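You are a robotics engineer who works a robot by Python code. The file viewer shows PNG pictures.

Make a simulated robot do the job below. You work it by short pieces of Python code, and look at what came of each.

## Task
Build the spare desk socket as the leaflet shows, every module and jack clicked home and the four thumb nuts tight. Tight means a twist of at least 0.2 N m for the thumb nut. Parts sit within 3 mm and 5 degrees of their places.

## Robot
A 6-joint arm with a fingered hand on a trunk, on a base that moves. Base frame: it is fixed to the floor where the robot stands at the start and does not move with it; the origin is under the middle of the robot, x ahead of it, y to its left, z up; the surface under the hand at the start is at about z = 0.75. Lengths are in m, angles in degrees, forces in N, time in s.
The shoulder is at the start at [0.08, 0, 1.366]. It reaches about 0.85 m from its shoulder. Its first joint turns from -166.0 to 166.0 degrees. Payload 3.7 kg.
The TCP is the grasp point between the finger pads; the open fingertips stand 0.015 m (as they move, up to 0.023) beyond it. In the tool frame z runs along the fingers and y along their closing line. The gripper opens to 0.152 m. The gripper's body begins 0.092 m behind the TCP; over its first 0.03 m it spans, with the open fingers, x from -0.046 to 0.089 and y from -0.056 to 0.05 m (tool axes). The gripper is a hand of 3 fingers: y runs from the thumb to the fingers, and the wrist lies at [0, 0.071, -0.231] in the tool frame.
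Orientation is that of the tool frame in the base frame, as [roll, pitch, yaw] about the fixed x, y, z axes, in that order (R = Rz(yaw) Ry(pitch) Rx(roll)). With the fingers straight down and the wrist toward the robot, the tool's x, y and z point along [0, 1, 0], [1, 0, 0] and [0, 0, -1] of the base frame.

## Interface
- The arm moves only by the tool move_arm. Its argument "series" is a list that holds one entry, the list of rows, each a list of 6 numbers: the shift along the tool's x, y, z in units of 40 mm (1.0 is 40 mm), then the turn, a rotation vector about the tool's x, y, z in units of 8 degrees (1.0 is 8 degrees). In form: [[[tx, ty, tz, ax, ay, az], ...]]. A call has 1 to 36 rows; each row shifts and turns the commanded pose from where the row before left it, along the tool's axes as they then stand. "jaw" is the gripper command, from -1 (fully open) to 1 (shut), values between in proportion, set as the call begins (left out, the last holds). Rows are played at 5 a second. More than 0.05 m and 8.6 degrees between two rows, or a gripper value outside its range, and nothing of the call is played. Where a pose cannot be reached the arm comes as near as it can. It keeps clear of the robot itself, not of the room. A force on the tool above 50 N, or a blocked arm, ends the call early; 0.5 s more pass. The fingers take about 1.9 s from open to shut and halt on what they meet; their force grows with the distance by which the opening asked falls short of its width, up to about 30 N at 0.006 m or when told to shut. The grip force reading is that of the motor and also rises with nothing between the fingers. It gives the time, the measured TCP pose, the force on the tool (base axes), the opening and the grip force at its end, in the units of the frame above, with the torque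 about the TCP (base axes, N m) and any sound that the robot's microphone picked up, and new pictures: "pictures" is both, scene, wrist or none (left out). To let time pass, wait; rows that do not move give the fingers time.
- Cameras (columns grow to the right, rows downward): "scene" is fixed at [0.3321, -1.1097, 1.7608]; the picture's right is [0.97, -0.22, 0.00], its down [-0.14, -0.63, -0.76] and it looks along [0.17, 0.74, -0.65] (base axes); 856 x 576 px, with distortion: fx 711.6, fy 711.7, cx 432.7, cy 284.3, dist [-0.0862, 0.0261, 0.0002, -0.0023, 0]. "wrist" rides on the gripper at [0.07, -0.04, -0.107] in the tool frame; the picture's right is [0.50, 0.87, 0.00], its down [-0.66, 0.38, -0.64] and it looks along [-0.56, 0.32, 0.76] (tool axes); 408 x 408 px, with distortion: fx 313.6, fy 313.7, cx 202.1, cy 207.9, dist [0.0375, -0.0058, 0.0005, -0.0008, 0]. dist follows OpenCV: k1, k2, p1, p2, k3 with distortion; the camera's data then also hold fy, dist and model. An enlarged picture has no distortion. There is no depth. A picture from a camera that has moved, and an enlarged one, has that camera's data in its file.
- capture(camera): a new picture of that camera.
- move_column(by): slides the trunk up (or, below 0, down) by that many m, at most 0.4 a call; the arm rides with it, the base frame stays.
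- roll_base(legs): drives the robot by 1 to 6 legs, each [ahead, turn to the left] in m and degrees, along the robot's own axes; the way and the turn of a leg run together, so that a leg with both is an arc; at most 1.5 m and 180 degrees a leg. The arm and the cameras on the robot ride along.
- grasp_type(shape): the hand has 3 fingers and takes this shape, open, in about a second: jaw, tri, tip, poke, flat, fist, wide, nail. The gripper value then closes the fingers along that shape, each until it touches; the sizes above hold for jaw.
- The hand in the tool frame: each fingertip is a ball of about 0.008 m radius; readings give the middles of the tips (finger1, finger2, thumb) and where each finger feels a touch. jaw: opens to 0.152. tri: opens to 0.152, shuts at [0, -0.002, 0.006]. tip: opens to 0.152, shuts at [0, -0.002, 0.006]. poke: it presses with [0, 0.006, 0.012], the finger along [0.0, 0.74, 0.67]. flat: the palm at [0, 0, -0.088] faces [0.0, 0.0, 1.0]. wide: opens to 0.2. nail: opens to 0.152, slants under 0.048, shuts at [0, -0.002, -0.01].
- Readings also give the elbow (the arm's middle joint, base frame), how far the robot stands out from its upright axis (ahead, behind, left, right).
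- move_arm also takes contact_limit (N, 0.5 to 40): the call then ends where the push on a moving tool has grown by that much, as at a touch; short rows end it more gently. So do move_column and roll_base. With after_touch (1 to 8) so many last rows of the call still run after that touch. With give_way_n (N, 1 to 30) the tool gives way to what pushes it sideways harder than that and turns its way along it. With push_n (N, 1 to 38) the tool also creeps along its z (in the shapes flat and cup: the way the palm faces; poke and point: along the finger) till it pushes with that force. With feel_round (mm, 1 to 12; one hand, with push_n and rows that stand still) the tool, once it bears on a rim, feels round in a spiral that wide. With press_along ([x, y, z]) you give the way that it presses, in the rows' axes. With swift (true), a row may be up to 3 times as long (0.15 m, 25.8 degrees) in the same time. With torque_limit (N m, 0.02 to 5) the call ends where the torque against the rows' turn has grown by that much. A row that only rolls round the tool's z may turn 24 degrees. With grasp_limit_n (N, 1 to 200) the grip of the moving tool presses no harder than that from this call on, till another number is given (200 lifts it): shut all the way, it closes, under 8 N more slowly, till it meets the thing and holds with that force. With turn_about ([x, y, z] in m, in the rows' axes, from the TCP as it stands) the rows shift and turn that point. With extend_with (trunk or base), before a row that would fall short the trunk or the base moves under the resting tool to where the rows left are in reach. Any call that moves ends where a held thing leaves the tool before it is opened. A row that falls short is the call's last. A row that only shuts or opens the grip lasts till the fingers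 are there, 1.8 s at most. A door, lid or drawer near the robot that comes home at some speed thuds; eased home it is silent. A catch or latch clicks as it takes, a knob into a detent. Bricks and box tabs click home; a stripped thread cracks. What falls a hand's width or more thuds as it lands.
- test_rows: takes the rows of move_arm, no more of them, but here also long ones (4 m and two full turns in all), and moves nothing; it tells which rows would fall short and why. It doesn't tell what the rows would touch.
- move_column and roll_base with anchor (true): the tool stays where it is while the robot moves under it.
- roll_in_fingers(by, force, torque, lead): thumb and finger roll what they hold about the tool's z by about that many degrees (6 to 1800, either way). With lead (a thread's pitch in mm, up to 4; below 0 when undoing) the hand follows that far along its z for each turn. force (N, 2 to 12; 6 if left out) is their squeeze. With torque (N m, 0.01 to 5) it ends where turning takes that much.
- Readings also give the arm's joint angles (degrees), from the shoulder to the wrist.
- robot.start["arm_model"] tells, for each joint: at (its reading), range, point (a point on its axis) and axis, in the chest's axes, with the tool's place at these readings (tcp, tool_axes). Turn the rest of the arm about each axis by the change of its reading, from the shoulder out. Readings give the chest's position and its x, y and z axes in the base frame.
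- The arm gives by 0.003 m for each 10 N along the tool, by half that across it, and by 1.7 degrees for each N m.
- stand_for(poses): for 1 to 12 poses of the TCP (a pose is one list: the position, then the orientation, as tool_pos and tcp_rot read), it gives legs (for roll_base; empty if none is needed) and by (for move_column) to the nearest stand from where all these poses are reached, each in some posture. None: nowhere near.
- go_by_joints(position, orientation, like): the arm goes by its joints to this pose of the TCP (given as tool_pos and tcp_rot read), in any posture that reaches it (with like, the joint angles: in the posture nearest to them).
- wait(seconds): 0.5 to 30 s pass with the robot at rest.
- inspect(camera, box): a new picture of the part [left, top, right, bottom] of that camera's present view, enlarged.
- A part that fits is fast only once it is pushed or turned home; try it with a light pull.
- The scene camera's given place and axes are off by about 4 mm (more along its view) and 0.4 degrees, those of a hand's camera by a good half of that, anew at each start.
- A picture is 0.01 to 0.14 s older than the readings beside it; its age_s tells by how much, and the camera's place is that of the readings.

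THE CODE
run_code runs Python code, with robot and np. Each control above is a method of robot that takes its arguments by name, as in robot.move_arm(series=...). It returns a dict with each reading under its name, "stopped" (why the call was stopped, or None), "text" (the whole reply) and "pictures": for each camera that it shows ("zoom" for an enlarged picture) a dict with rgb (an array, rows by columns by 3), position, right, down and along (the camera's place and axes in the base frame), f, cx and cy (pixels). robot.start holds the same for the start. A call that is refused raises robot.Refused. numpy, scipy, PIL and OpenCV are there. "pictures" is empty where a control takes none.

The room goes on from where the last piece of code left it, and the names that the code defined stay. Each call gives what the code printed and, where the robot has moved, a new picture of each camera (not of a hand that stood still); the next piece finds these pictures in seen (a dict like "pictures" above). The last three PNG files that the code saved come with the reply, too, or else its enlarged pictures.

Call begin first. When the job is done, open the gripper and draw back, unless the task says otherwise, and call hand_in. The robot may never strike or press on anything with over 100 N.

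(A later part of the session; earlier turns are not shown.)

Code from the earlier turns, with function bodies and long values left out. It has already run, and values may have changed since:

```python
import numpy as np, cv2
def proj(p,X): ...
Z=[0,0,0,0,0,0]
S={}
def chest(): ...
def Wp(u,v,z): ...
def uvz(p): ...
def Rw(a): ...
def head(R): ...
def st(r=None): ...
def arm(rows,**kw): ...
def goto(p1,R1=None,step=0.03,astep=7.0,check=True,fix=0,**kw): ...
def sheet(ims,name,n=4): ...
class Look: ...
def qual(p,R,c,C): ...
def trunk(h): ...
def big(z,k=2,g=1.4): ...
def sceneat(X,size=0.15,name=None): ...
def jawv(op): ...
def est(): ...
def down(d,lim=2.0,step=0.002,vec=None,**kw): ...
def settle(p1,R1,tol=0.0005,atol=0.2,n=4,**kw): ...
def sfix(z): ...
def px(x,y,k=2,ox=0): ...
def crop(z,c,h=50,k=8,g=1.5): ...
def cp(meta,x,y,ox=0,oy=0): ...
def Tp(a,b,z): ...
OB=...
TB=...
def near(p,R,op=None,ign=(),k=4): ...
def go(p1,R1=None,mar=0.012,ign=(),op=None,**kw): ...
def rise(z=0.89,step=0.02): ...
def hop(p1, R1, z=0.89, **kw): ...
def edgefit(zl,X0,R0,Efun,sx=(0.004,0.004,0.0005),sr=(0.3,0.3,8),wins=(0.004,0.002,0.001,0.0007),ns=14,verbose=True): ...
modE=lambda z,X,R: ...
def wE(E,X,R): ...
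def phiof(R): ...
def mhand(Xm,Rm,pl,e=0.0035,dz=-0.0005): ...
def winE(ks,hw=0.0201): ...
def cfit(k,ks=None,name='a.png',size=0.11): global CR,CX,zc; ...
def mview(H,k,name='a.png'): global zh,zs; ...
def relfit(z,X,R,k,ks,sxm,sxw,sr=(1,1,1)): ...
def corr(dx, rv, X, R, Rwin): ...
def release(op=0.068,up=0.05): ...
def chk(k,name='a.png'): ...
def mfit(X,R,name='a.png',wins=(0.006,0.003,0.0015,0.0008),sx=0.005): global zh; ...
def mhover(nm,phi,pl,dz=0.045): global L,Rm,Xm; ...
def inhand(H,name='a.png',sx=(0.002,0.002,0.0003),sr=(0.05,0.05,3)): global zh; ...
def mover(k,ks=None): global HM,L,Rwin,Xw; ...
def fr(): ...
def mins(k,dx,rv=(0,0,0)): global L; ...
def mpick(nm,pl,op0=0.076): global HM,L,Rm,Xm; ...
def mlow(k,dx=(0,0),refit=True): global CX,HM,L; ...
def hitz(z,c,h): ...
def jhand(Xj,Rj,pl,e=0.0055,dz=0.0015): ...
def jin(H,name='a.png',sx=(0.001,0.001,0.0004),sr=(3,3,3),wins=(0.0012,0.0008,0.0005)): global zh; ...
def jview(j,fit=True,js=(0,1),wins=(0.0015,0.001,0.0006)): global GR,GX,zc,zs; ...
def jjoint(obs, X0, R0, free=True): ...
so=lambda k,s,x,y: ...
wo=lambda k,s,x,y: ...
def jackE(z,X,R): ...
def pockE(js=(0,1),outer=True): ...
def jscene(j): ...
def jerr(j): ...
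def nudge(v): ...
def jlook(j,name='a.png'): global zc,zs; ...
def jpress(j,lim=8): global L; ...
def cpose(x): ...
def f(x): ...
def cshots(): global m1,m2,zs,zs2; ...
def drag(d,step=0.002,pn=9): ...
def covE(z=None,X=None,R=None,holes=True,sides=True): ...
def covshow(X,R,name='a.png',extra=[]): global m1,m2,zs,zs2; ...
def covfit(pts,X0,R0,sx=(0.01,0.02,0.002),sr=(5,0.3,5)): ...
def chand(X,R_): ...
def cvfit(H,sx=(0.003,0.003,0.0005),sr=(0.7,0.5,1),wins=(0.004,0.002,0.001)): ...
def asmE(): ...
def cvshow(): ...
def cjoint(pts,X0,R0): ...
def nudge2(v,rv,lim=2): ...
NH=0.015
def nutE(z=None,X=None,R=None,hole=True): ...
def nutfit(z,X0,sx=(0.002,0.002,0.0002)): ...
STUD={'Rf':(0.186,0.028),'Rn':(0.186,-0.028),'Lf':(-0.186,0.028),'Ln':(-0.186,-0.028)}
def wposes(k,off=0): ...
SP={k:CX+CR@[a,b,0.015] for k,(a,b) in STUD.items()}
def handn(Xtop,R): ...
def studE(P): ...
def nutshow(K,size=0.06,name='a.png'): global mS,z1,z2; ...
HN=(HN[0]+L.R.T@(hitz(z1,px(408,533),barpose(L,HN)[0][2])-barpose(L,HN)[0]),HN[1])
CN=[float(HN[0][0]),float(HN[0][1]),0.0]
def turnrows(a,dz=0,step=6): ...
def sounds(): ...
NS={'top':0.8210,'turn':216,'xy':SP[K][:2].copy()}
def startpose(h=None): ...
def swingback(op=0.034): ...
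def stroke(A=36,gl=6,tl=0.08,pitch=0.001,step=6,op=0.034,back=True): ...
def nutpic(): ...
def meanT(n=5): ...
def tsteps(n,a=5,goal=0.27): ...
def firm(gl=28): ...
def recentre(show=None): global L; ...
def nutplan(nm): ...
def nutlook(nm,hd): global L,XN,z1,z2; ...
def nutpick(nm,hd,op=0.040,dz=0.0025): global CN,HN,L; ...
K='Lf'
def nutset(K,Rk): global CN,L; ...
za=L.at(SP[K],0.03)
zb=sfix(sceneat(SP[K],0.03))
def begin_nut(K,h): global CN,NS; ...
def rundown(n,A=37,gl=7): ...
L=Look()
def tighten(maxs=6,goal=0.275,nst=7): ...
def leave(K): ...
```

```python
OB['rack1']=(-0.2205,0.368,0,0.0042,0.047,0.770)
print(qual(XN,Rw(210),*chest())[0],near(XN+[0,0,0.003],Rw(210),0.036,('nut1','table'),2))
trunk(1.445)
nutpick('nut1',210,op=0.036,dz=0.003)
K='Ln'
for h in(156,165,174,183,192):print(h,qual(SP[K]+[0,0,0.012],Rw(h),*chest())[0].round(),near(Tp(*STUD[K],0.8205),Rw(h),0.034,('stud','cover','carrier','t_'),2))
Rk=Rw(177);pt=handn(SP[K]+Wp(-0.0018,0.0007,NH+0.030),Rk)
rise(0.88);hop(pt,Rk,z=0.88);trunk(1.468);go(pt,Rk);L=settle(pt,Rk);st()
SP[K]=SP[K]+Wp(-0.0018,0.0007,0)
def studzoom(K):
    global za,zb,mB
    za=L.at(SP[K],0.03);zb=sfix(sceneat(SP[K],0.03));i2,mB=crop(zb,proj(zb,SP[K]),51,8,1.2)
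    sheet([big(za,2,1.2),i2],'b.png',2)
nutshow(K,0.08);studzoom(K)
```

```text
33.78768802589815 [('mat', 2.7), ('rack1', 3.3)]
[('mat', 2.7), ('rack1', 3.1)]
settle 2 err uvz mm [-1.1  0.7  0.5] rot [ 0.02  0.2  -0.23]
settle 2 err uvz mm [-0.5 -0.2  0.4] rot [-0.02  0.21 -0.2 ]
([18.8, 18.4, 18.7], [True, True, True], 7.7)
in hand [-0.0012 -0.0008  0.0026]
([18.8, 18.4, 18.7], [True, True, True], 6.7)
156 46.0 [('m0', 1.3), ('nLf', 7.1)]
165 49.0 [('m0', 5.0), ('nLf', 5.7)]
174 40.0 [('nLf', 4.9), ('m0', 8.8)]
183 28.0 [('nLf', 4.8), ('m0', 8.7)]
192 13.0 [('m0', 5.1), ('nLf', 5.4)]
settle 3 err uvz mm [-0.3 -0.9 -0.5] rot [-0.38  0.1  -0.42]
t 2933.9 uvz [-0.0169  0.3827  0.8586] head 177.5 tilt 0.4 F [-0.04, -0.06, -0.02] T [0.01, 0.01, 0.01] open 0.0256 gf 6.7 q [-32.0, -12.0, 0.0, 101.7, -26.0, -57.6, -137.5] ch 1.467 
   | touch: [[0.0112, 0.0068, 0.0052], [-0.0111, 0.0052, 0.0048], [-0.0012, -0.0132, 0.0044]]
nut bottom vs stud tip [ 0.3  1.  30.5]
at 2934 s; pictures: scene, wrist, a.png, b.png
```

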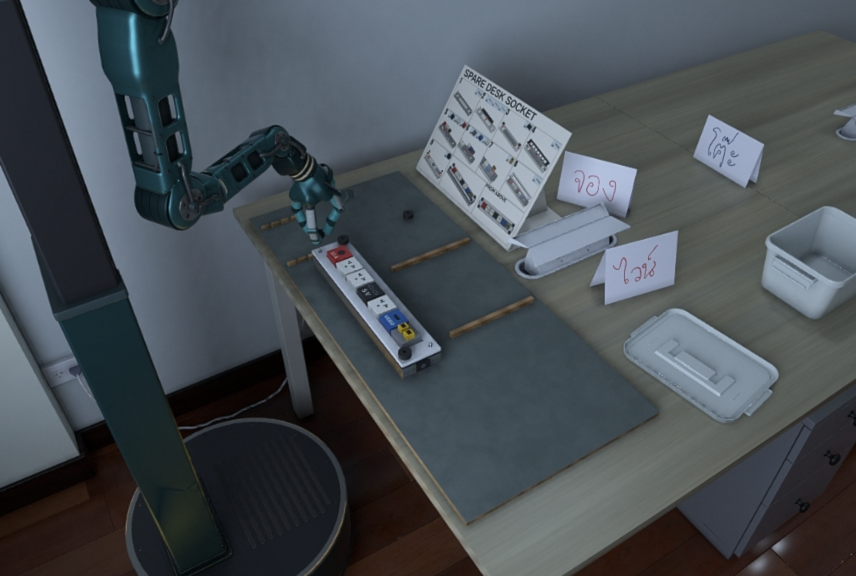

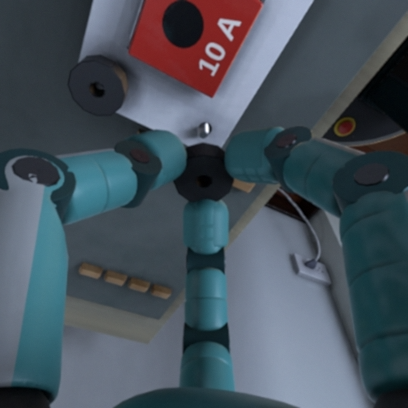

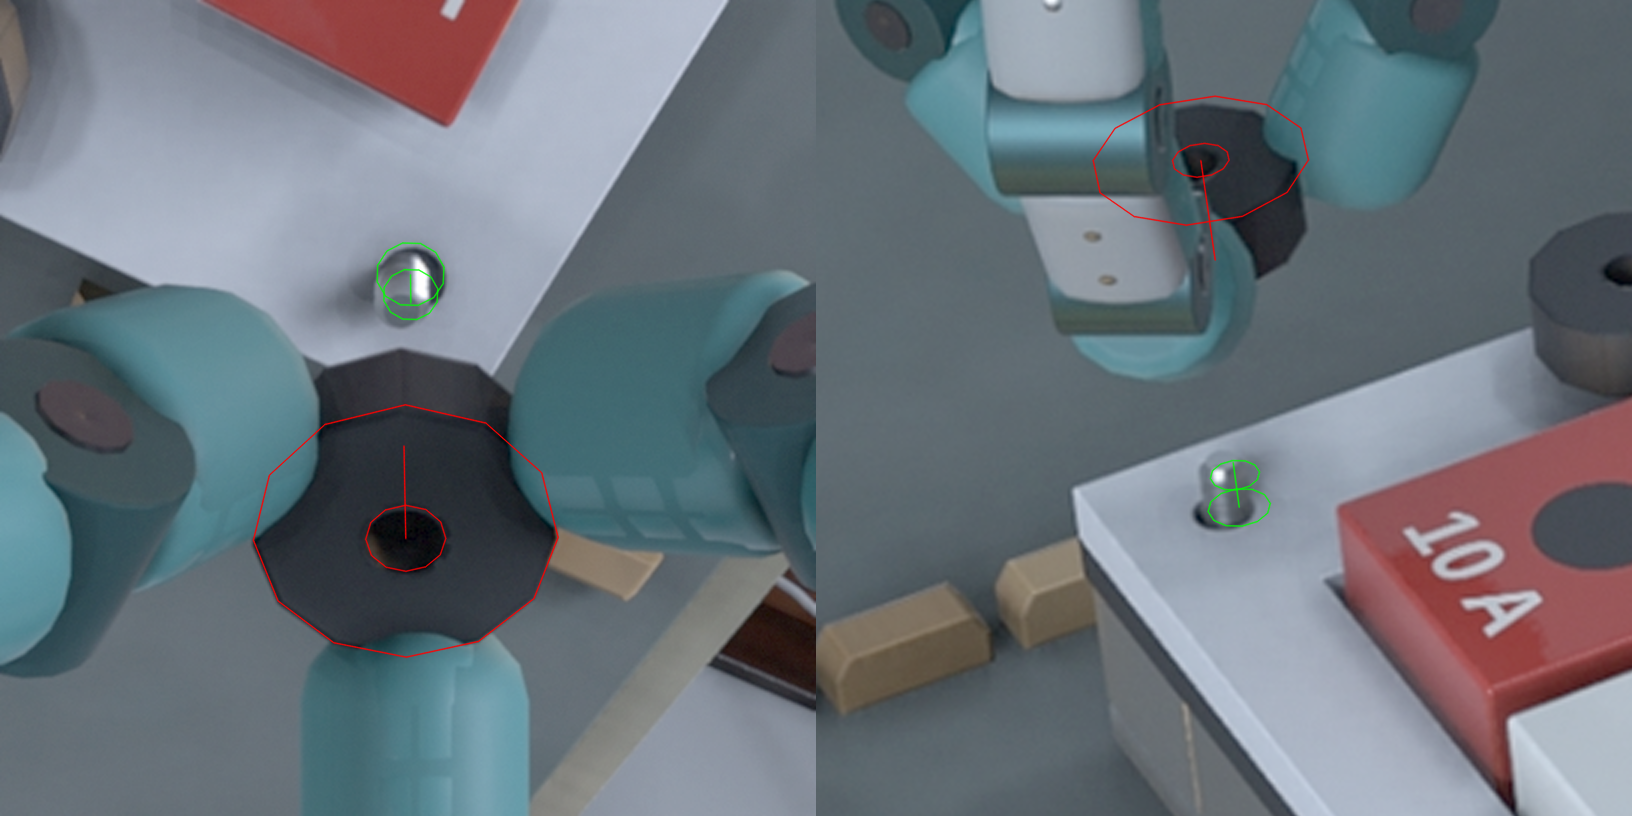

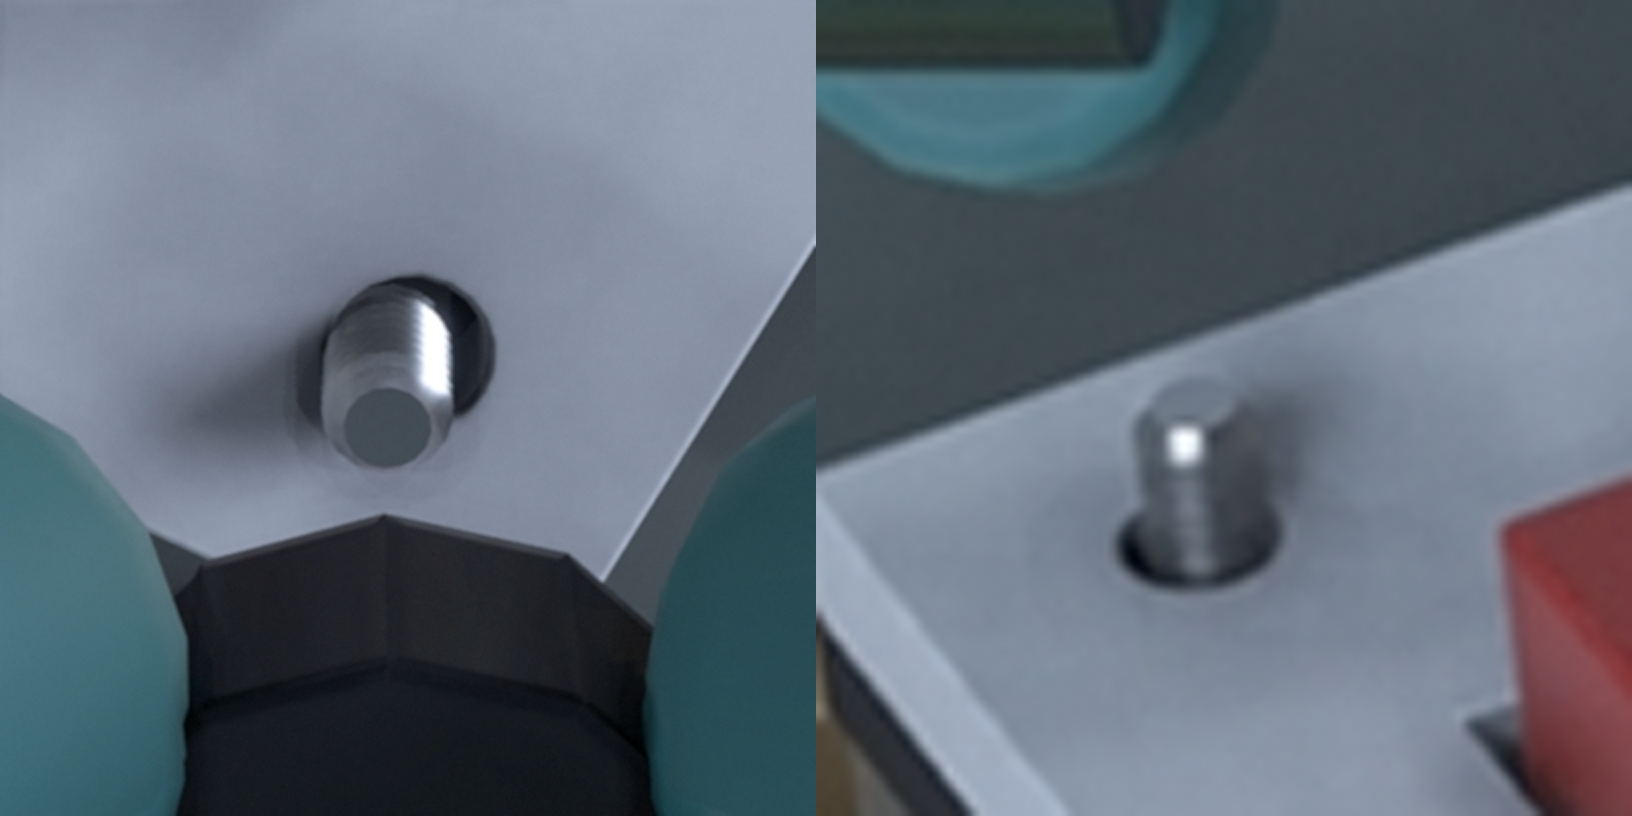

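```python
s_=hitz(za,px(387,427),0.8107);print(np.round(uvz(s_),4),np.round(uvz(hitz(zb,cp(mB,1193,400,816),0.8107)),4));SP[K]=s_.copy()
def nutset(K,Rk,bias=(0,0)):
    global L
    pt=handn(SP[K]+Wp(*bias,NH+0.002),Rk)
    goto(pt,Rk,step=0.008,check=False,contact_limit=2);L=settle(pt,Rk,tol=0.0005,n=7,contact_limit=2)
    r=down(0.008,lim=2,step=0.001);print(sounds());st();L=Look();print(uvz(np.array(S['mean force'])));nutshow(K,0.07)
nutset(K,Rk)
```

```text
[-0.0196  0.3834  0.8107] [-0.0196  0.3821  0.8107]
settle 6 err uvz mm [ 1.2 -0.2  0.7] rot [ 0.03 -0.18  0.1 ]
[]
t 2946.4 uvz [-0.0184  0.3821  0.8256] head 176.8 tilt 0.1 F [-0.2, -1.5, 0.0] T [0.02, -0.02, 0.02] open 0.0261 gf 7.1 q [-32.3, -10.5, 0.0, 93.1, -28.2, -51.8, -133.0] ch 1.467 STOP:stopped in row 7: the force on the tool changed by as much as was asked; the commanded pose now lies on the row's line, as far along as the tool got
   | touch: [[0.0108, 0.0055, 0.0051], [-0.0113, 0.0052, 0.0046], [-0.001, -0.0128, 0.0055]]
   | stopped in row 7: the force on the tool changed by as much as was asked; the commanded pose now lies on the row's line, as far along as the tool got
[ 1.82994193 -0.39913976 -0.22      ]
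nut bottom vs stud tip [-0.3 -0.8 -2.3]
at 2947 s; pictures: scene, wrist, a.png
```

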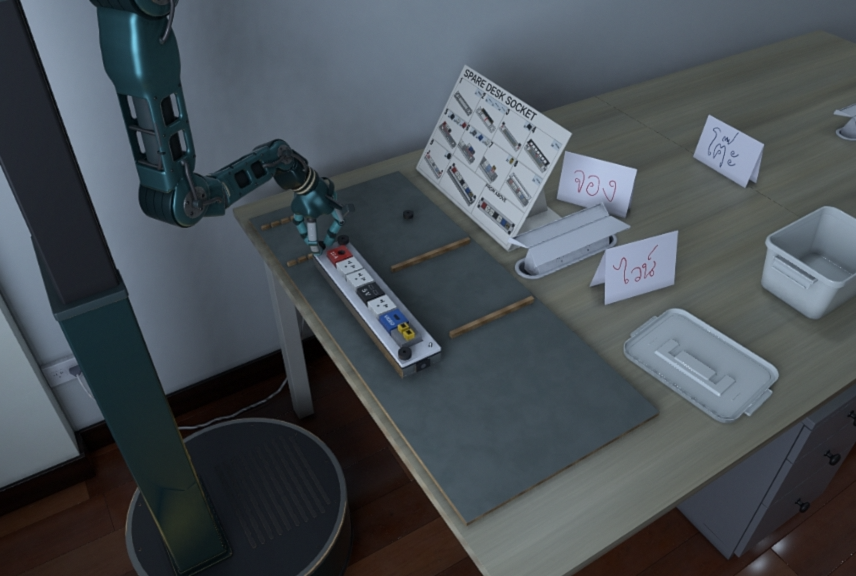

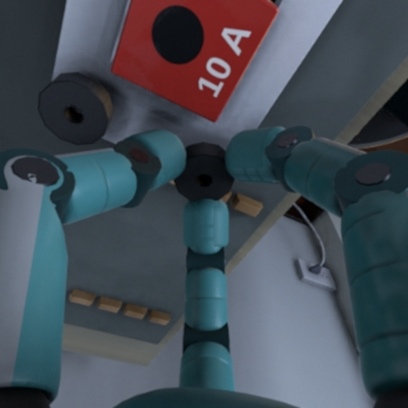

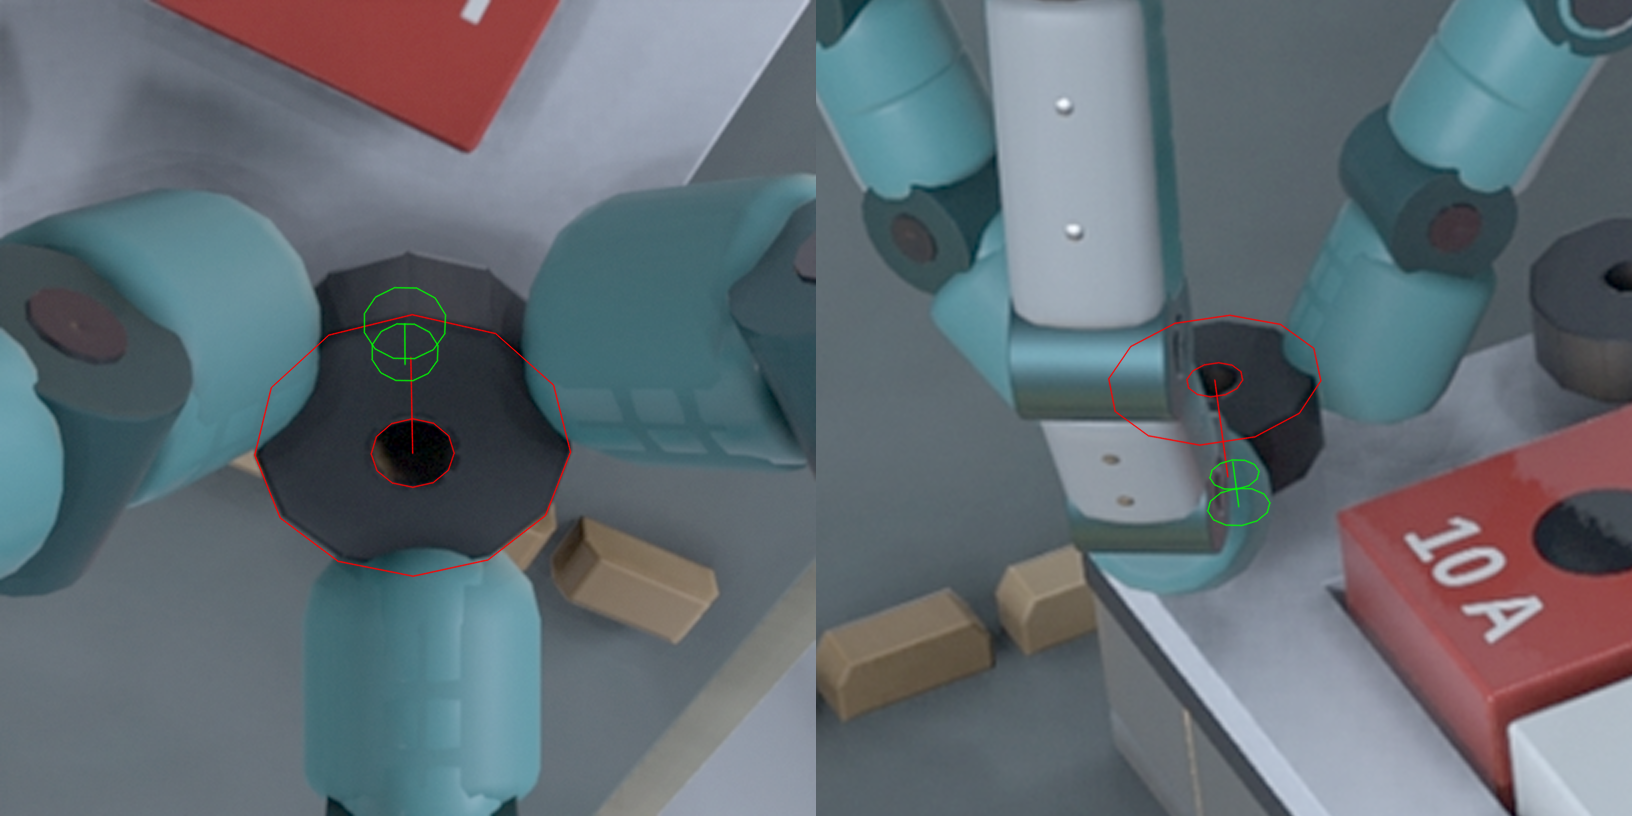

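```python
nudge(Wp(0.0006,0,0))
r=down(0.004,lim=2.5,step=0.001);print(sounds());st();L=Look();print(uvz(np.array(S['mean force'])));nutshow(K,0.07)
```

```text
[]
t 2949.2 uvz [-0.0197  0.3833  0.8237] head 176.9 tilt 0.2 F [0.5, -0.9, 1.1] T [0.02, 0.04, 0.04] open 0.0267 gf 7.2 q [-32.2, -10.5, 0.0, 92.7, -28.2, -51.4, -132.8] ch 1.467 STOP:stopped in row 4: the force on the tool changed by as much as was asked; the commanded pose now lies on the row's line, as far along as the tool got
   | touch: [[0.0104, 0.0057, 0.0048], [-0.0111, 0.0051, 0.0052], [-0.0009, -0.0132, 0.0044]]
   | stopped in row 4: the force on the tool changed by as much as was asked; the commanded pose now lies on the row's line, as far along as the tool got
[0.15836598 0.61181714 1.39      ]
nut bottom vs stud tip [-1.  -0.3 -4.9]
at 2950 s; pictures: scene, wrist, a.png
```

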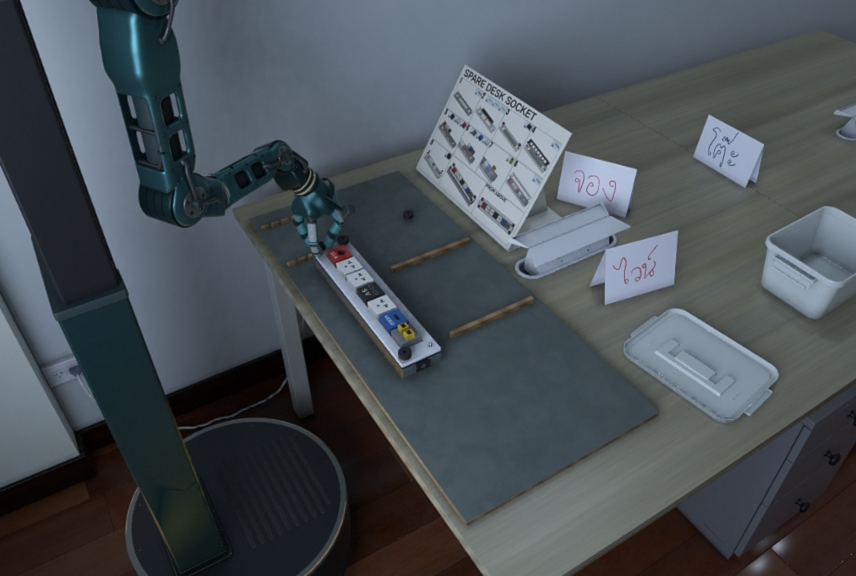

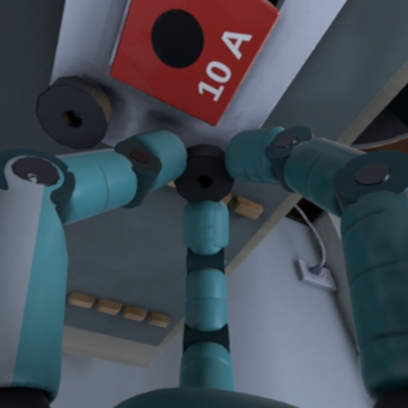

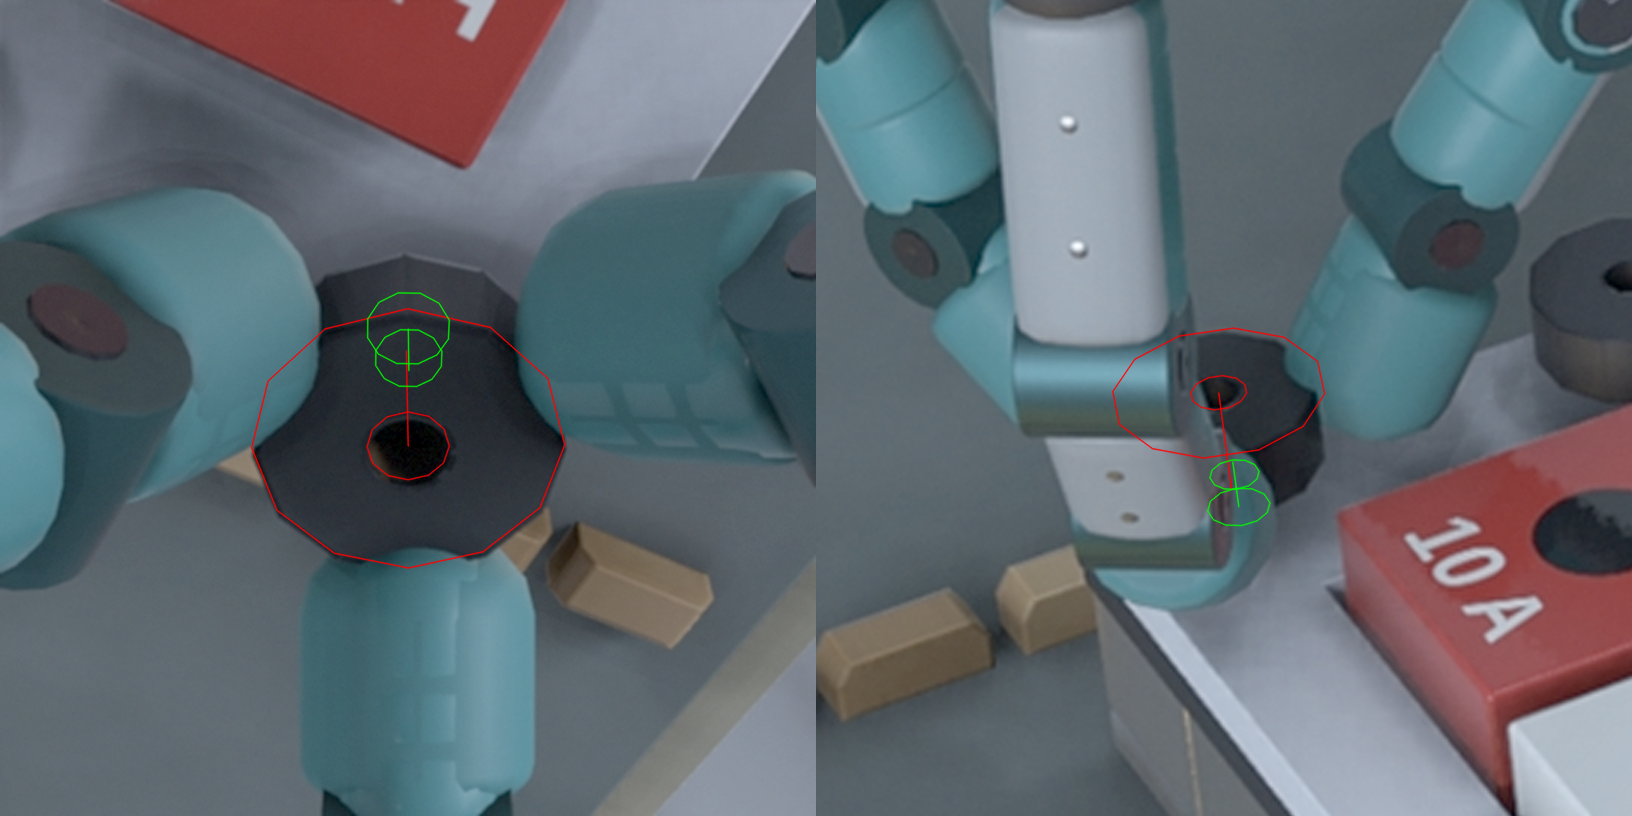

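```python
def begin_nut(K,h,a0=36):
    global NS,CN
    CN=[float(HN[0][0]),float(HN[0][1]),0.0]
    r=arm(turnrows(a0,0.0002),turn_about=CN,torque_limit=0.1);st()
    NS={'top':0.8216,'turn':a0,'xy':SP[K][:2].copy(),'h':h};CN=[0.0003,-0.0007,0.0]
    swingback();recentre('b.png')
begin_nut(K,190,17)
print(rundown(16,A=30));L=Look();nutshow(K,0.07)
```

```text
t 2950.8 uvz [-0.0196  0.3832  0.824 ] head 160.0 tilt 0.1 F [1.1, -0.6, 1.8] T [0.0, -0.02, 0.02] open 0.0256 gf 7.3 q [-35.8, -7.9, 0.0, 90.5, -36.6, -63.0, -112.7] ch 1.467 
   | touch: [[0.0109, 0.0057, 0.0053], [-0.0113, 0.0046, 0.0058], [-0.0017, -0.0125, 0.0041]]
  nut moved [-0.  -0.6  0.2] hand off [-0.1 -0.4  1. ]
  47 [18.0, 18.6, 19.3] 4.8 [0.3 0.1 0. ] a 30.2 F [-0.2 -0.5 -0.6] Tz 0.07 z 0.8230   
  77 [19.8, 17.9, 18.8] 4.8 [ 0.2  0.2 -0. ] a 30.1 F [1.  0.4 1.3] Tz 0.05 z 0.8227   
 108 [19.3, 19.0, 19.4] 4.6 [ 0.3  0.1 -0. ] a 30.3 F [0.4 0.3 0.5] Tz 0.03 z 0.8231   
 138 [18.7, 18.3, 19.0] 4.8 [ 0.3 -0.2  0.1] a 30.4 F [0.3 0.4 0.4] Tz 0.04 z 0.8232   
  nut moved [ 0.9  0.8 -0. ] hand off [-1.3 -1.2  1.5]
 168 [19.6, 17.5, 20.0] 4.4 [0.5 1.1 0.2] a 29.9 F [1.9 2.3 0.1] Tz 0.0 z 0.8237   
 198 [19.5, 19.6, 19.0] 4.9 [-0.8 -0.3  0.1] a 30.2 F [-0.3  0.2 -0.3] Tz 0.04 z 0.8221   
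 228 [18.7, 17.9, 18.8] 6.5 [0.1 0.  0.1] a 30.2 F [ 1.9 -0.6  0.6] Tz 0.02 z 0.8227   
 258 [19.4, 19.4, 18.0] 4.5 [ 0.1 -0.5  0.2] a 30.1 F [ 0.9 -2.6  0. ] Tz 0.0 z 0.8231   
  nut moved [-0.6 -0.3  0.1] hand off [-0.1  0.5  1.5]
 289 [18.7, 20.0, 17.7] 5.6 [0.1 0.1 0.1] a 30.1 F [ 1.5 -1.4  0.2] Tz 0.02 z 0.8226   
 318 [19.6, 18.6, 18.6] 4.8 [0.1 0.7 0. ] a 29.9 F [1.1 2.8 0.7] Tz 0.02 z 0.8230   
 349 [17.8, 18.4, 20.1] 5.5 [ 0.5 -0.2  0. ] a 30.3 F [ 0.  -0.2  0.8] Tz 0.03 z 0.8211   
 379 [17.6, 17.8, 19.2] 5.2 [ 0.6 -0.2  0. ] a 30.2 F [ 2.2 -1.1  0.8] Tz 0.02 z 0.8235   
  nut moved [-0.   0.8  0.1] hand off [ 0.3 -0.8  1.7]
 409 [18.3, 18.3, 18.8] 6.9 [0.1 1.4 0.3] a 29.8 F [1.7 3.1 0.1] Tz 0.0 z 0.8223   
 438 [19.7, 18.3, 17.9] 6.3 [ 0.1 -0.3  0.3] a 29.9 F [ 1.   0.6 -0.7] Tz 0.0 z 0.8233   
 469 [19.7, 18.5, 18.0] 4.6 [0.5 0.2 0.2] a 30.3 F [3.2 0.2 0.7] Tz 0.0 z 0.8217   
 499 [20.6, 16.9, 19.3] 4.7 [ 0.8 -0.2  0.2] a 30.1 F [ 2.4 -0.9 -0.3] Tz 0.01 z 0.8217   
  nut moved [ 0.1 -0.5  0.1] hand off [0.1 1.4 1.1]
None
nut bottom vs stud tip [-0.9  1.3 -6.8]
at 3041 s; pictures: scene, wrist, b.png, a.png
```

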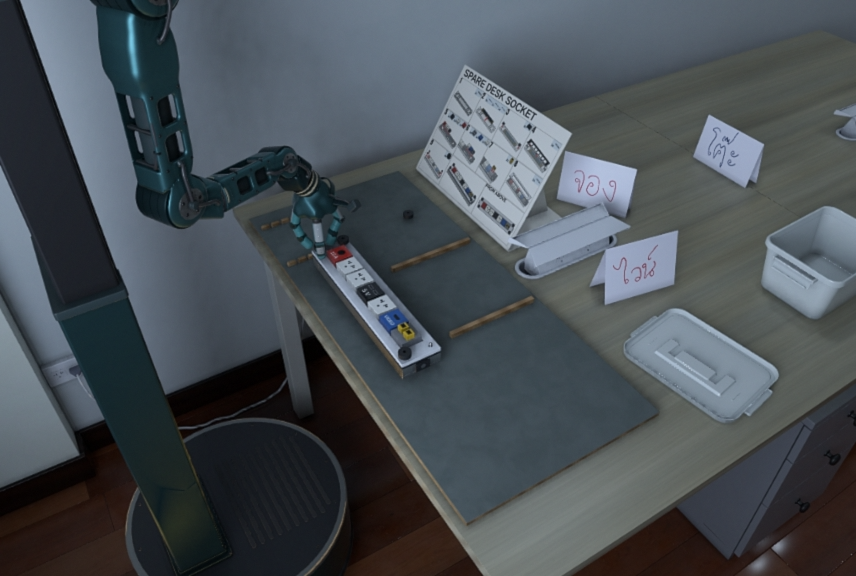

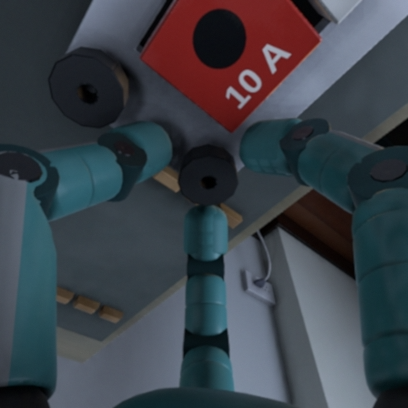

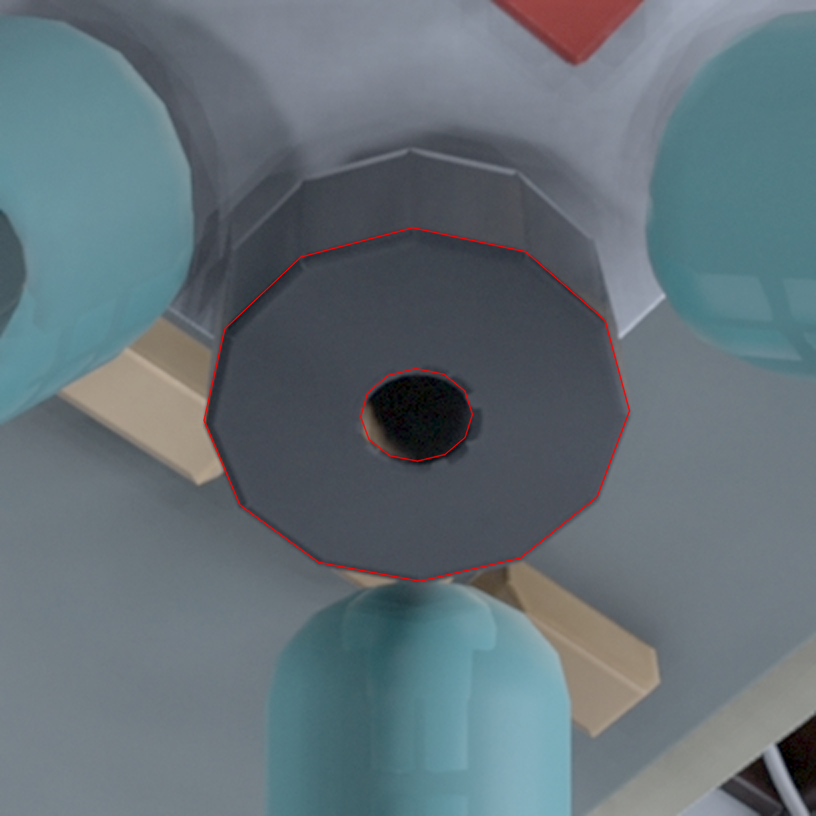

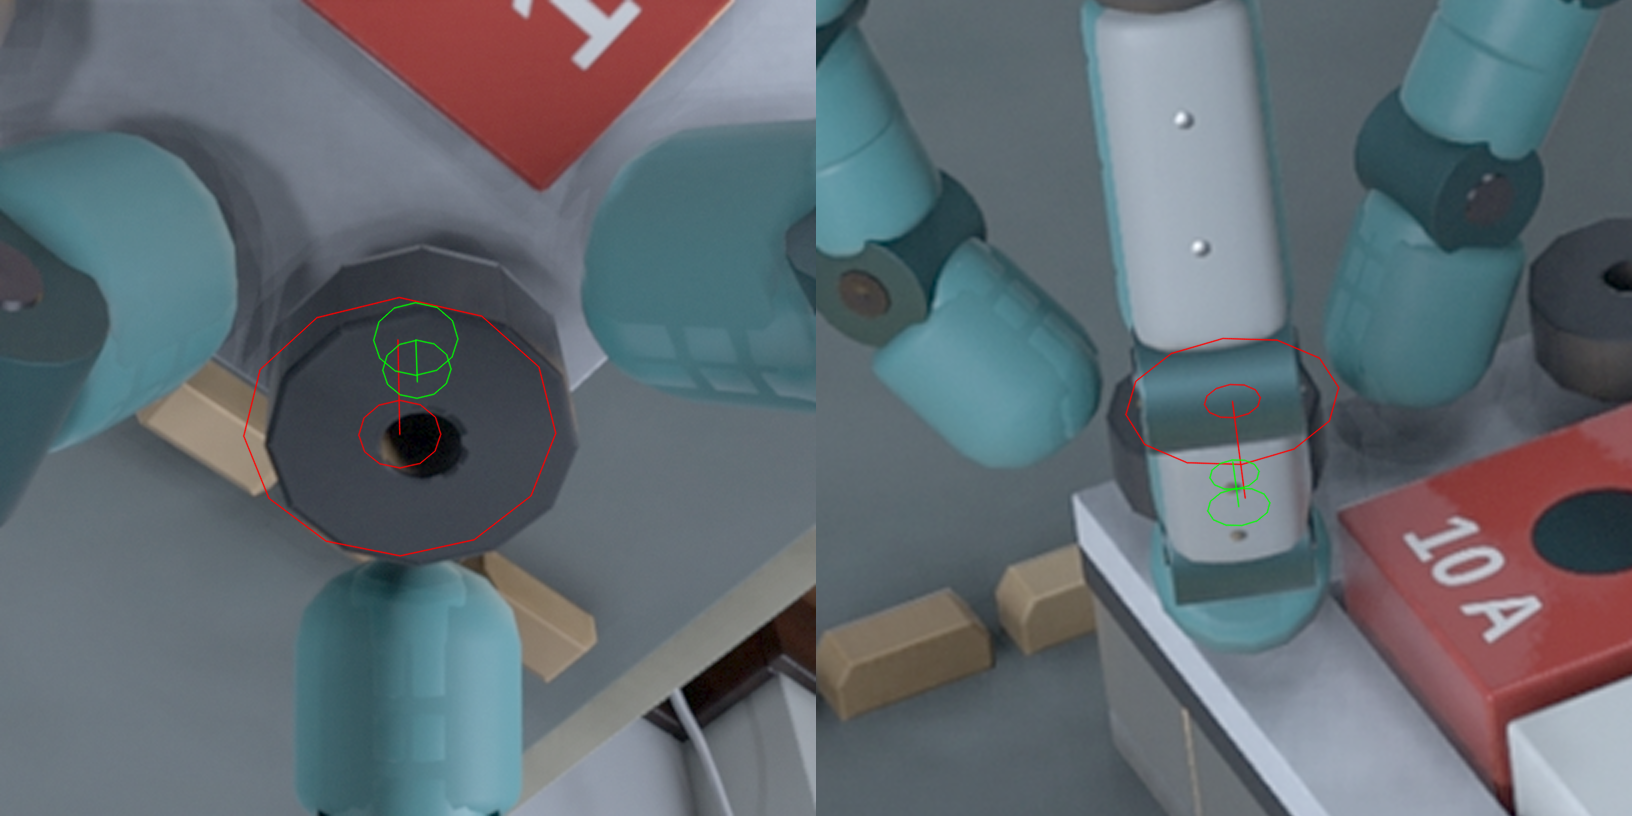

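```python
print(rundown(20,A=30));L=Look();nutshow(K,0.07)
```

```text
529 [19.0, 19.2, 17.8] 4.9 [ 0.2 -0.7  0. ] a 30.3 F [ 0.9 -0.  -0.6] Tz 0.05 z 0.8215   
 559 [19.1, 18.1, 19.1] 4.9 [0.8 0.4 0. ] a 30.2 F [3.1 0.6 0.2] Tz 0.04 z 0.8214   
 590 [20.1, 17.2, 19.0] 4.5 [ 0.1 -0.   0.4] a 30.3 F [ 0.7 -0.2 -0.2] Tz 0.05 z 0.8213   
 620 [19.7, 18.1, 17.6] 5.5 [-0.1  0.1  0.4] a 30.0 F [1.1 0.6 0. ] Tz 0.01 z 0.8220   
  nut moved [-0.5 -0.6  0.1] hand off [-0.   1.3  1.2]
 650 [19.6, 18.6, 17.4] 5.0 [ 0.6  0.1 -0.1] a 30.0 F [ 2.4 -0.3 -0.2] Tz 0.02 z 0.8219   
 679 [18.0, 17.5, 19.8] 5.1 [ 0.   0.6 -0.2] a 29.8 F [-1.  -1.1  0.9] Tz 0.03 z 0.8222   
 709 [18.5, 17.9, 19.2] 5.0 [-0.4  0.8  0. ] a 29.9 F [0.9 2.7 0.3] Tz 0.03 z 0.8208   
 740 [19.2, 17.5, 18.9] 4.8 [0.8 0.5 0.2] a 30.2 F [-0.3  1.   0. ] Tz 0.03 z 0.8208   
  nut moved [0.9 0.7 0.1] hand off [-1.2 -0.2  2.1]
 770 [19.6, 18.8, 18.6] 4.7 [0.2 0.3 0.1] a 30.1 F [ 0.4  1.  -1.1] Tz 0.04 z 0.8218   
 800 [18.3, 18.8, 19.5] 7.2 [ 0.1  0.4 -0.3] a 30.3 F [-0.6 -2.1 -0.2] Tz 0.02 z 0.8207   
 830 [18.0, 17.3, 20.5] 4.6 [ 0.3 -0.4  0.1] a 29.9 F [-1.4 -1.9 -0.6] Tz 0.01 z 0.8216   
 860 [17.8, 18.6, 17.2] 6.8 [ 0.3 -0.1  0. ] a 29.9 F [ 1.4 -1.2  0.5] Tz 0.0 z 0.8216   
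  nut moved [0.2 0.1 0.1] hand off [-0.1  0.1  1.2]
 890 [18.4, 18.4, 17.5] 5.0 [0.3 0.6 0.1] a 29.9 F [ 1.7  2.1 -0.9] Tz 0.01 z 0.8210   
 920 [20.0, 19.5, 17.5] 4.8 [-0.1 -0.6  0. ] a 30.2 F [ 0.2 -0.2  0.5] Tz -0.01 z 0.8200   
 950 [17.8, 18.0, 20.7] 4.8 [-0.2  0.   0.2] a 30.0 F [-1.4 -2.2  0. ] Tz 0.02 z 0.8214   
 980 [18.9, 17.8, 18.9] 5.2 [-0.1 -0.   0.2] a 30.1 F [ 0.8 -1.6 -0.7] Tz 0.01 z 0.8208   
  nut moved [-0.3  0.1  0.1] hand off [0.2 0.5 1.4]
1010 [18.7, 19.1, 17.9] 6.4 [-0.5  0.3  0.3] a 29.7 F [-0.4 -0.1 -0.3] Tz 0.03 z 0.8200   
1040 [20.3, 18.8, 18.0] 4.8 [0.2 0.8 0.2] a 30.2 F [1.8 1.9 0.5] Tz 0.04 z 0.8205   
1070 [19.3, 18.4, 17.6] 5.2 [ 0.2 -0.1  0.3] a 29.9 F [ 0.5 -0.2  0.3] Tz 0.05 z 0.8204   
1100 [18.2, 19.2, 19.1] 4.9 [-0.3 -0.1  0. ] a 30.2 F [-1.4 -2.4 -0.4] Tz 0.01 z 0.8207   
  nut moved [-0.8 -0.9  0.2] hand off [1.1 1.1 1.4]
None
nut bottom vs stud tip [-0.7  0.3 -8.2]
at 3150 s; pictures: scene, wrist, a.png
```

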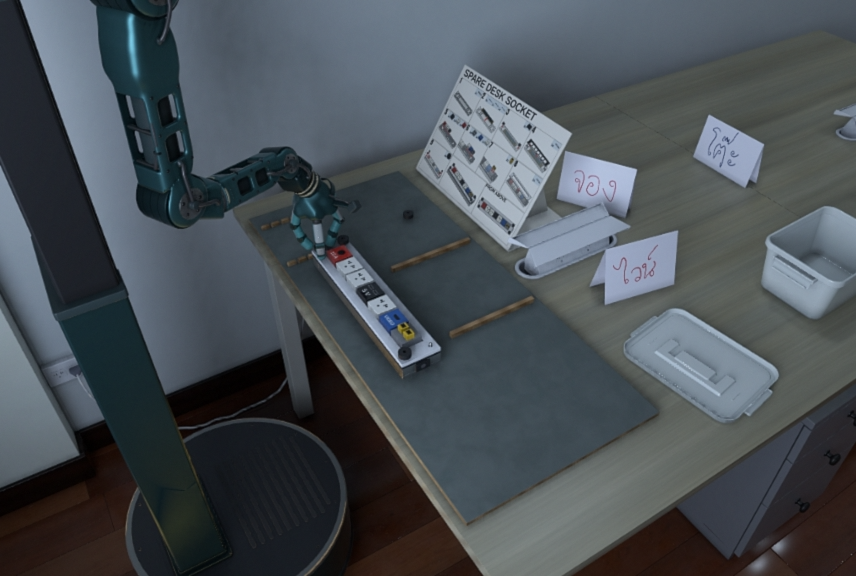

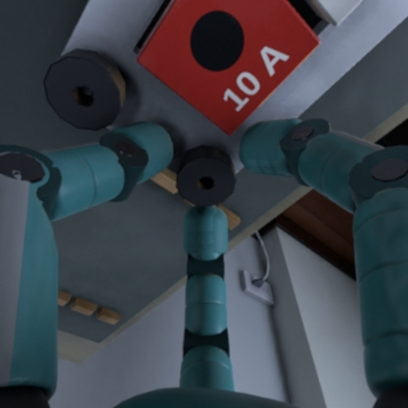

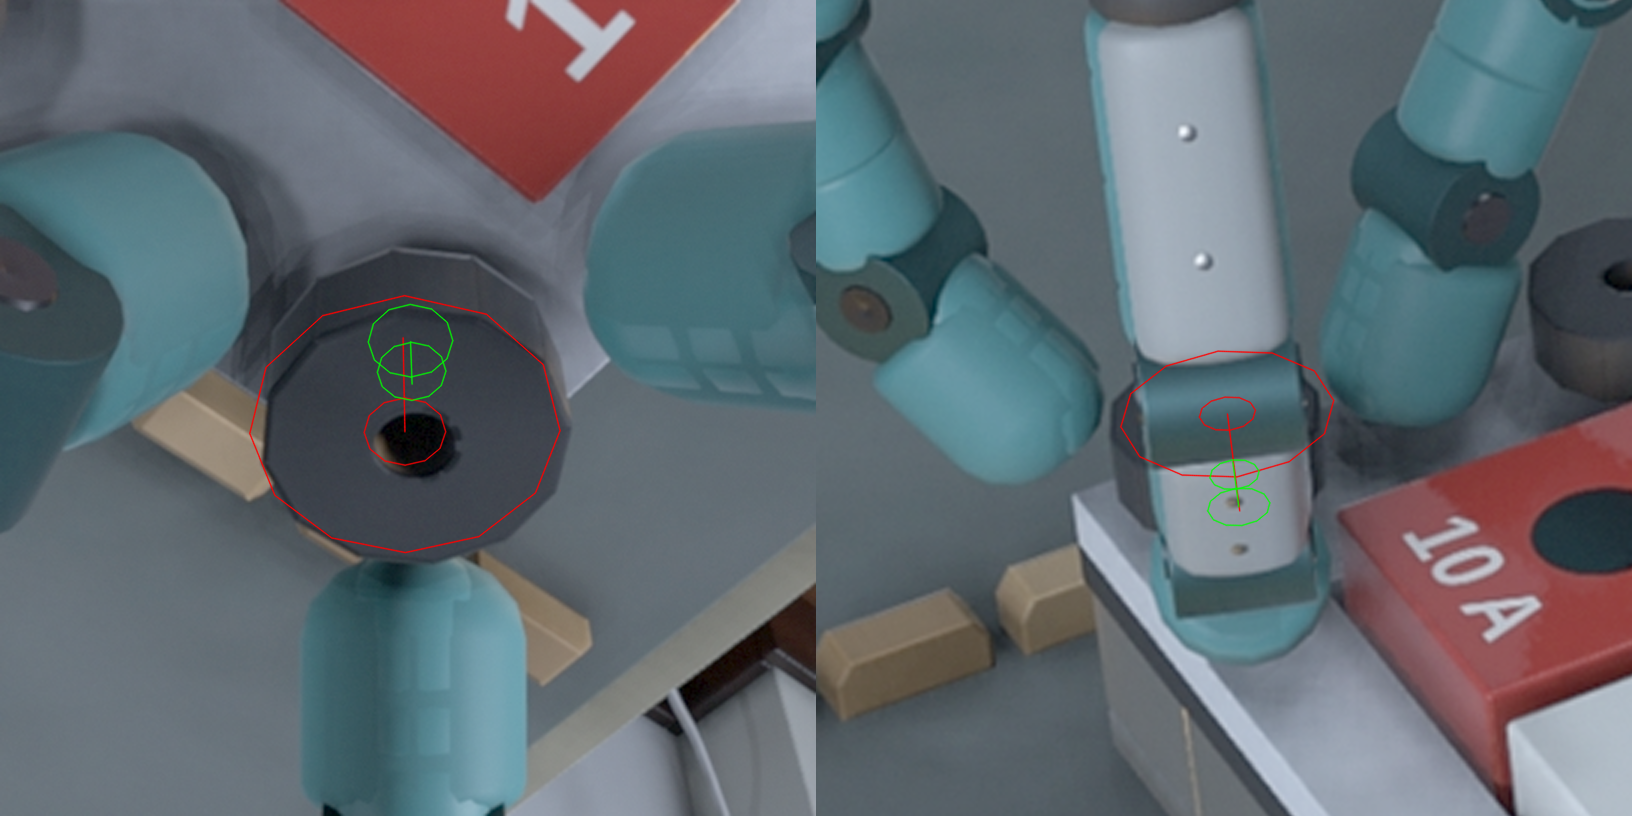

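```python
if not any(fr()[1]): print(rundown(20,A=30,gl=9))
L=Look();nutshow(K,0.07)
```

```text
1130 [18.3, 18.4, 17.8] 8.8 [-0.1  0.4 -0. ] a 30.1 F [ 1.8 -1.2 -0.2] Tz 0.01 z 0.8197   
1160 [19.3, 18.1, 18.2] 9.1 [-0.  -0.3 -0. ] a 30.0 F [ 2.  -2.1 -0.3] Tz 0.02 z 0.8201   
1190 [18.5, 17.1, 18.4] 8.6 [-0.5  1.1  0.1] a 30.3 F [2.2 2.7 0.8] Tz 0.04 z 0.8207   
1221 [20.8, 16.0, 19.4] 6.2 [0.5 0.4 0.1] a 30.3 F [ 2.3  1.5 -0.3] Tz 0.04 z 0.8204   
  nut moved [0.5 0.7 0.1] hand off [-0.5  0.1  0.5]
1251 [19.0, 18.0, 18.0] 6.1 [-0.   0.2 -0.2] a 30.3 F [ 1.7  0.3 -0.1] Tz 0.05 z 0.8200   
1281 [17.8, 18.7, 18.0] 7.8 [0.2 1.2 0. ] a 30.3 F [ 3.5  2.  -0.7] Tz -0.01 z 0.8188   
1311 [17.9, 17.7, 19.3] 8.6 [-0.4  0.3 -0. ] a 30.1 F [ 1.2 -2.2  0.3] Tz 0.0 z 0.8190   
1341 [18.2, 18.4, 18.7] 8.8 [-1.1  0.3  0.2] a 30.0 F [-1.7  0.4  0.7] Tz 0.06 z 0.8203   
  nut moved [-0.3  0.1  0.1] hand off [0.8 0.  1.1]
1371 [18.3, 17.5, 18.8] 6.0 [0.3 0.4 0.2] a 30.0 F [ 1.3 -1.3  0.6] Tz 0.01 z 0.8188   
1402 [20.0, 17.9, 18.0] 6.6 [ 0.7 -0.4  0.2] a 30.2 F [ 0.3 -3.2  0. ] Tz 0.02 z 0.8189   
1432 [17.2, 17.5, 18.3] 7.6 [-0.3  0.4  0. ] a 30.3 F [ 2.  -1.9  0.5] Tz 0.01 z 0.8197   
1462 [20.0, 17.5, 17.8] 6.0 [0.1 0.3 0.1] a 30.1 F [3.5 1.  0.4] Tz 0.02 z 0.8194   
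  nut moved [ 1.  -0.2  0. ] hand off [-1.4 -0.3  0.9]
1492 [19.9, 18.1, 17.2] 6.4 [0.3 0.4 0. ] a 30.0 F [1.1 0.4 0. ] Tz 0.05 z 0.8184   
1522 [18.0, 17.9, 18.9] 9.2 [-0.2  0.4  0.2] a 29.8 F [ 1.6  0.2 -0.3] Tz -0.02 z 0.8194   
1552 [19.4, 18.4, 18.7] 6.7 [ 0.3 -0.1  0.3] a 30.1 F [ 0.3 -0.9  0.3] Tz 0.02 z 0.8205   
1582 [18.9, 19.6, 18.4] 6.2 [-0.8 -0.  -0.2] a 30.0 F [ 0.5 -1.3 -0.3] Tz 0.02 z 0.8200   
  nut moved [-1.3 -0.6  0.1] hand off [0.9 0.4 2.5]
1612 [18.3, 17.8, 17.4] 9.3 [ 0.   0.7 -0.2] a 30.1 F [ 1.1 -1.2  0.4] Tz 0.06 z 0.8196   
1633 [18.8, 18.3, 18.8] 6.2 [ 0.4 -0.   0.1] a 20.8 F [-0.  -0.1  0. ] Tz 0.02 z 0.8183 stopped in row 5: the torque grew by the amount asked; the c  
stopped in row 5: the torque grew by the amount asked; the commanded pose is now the measured one
nut bottom vs stud tip [ -2.4   0.1 -10.4]
at 3248 s; pictures: scene, wrist, a.png
```

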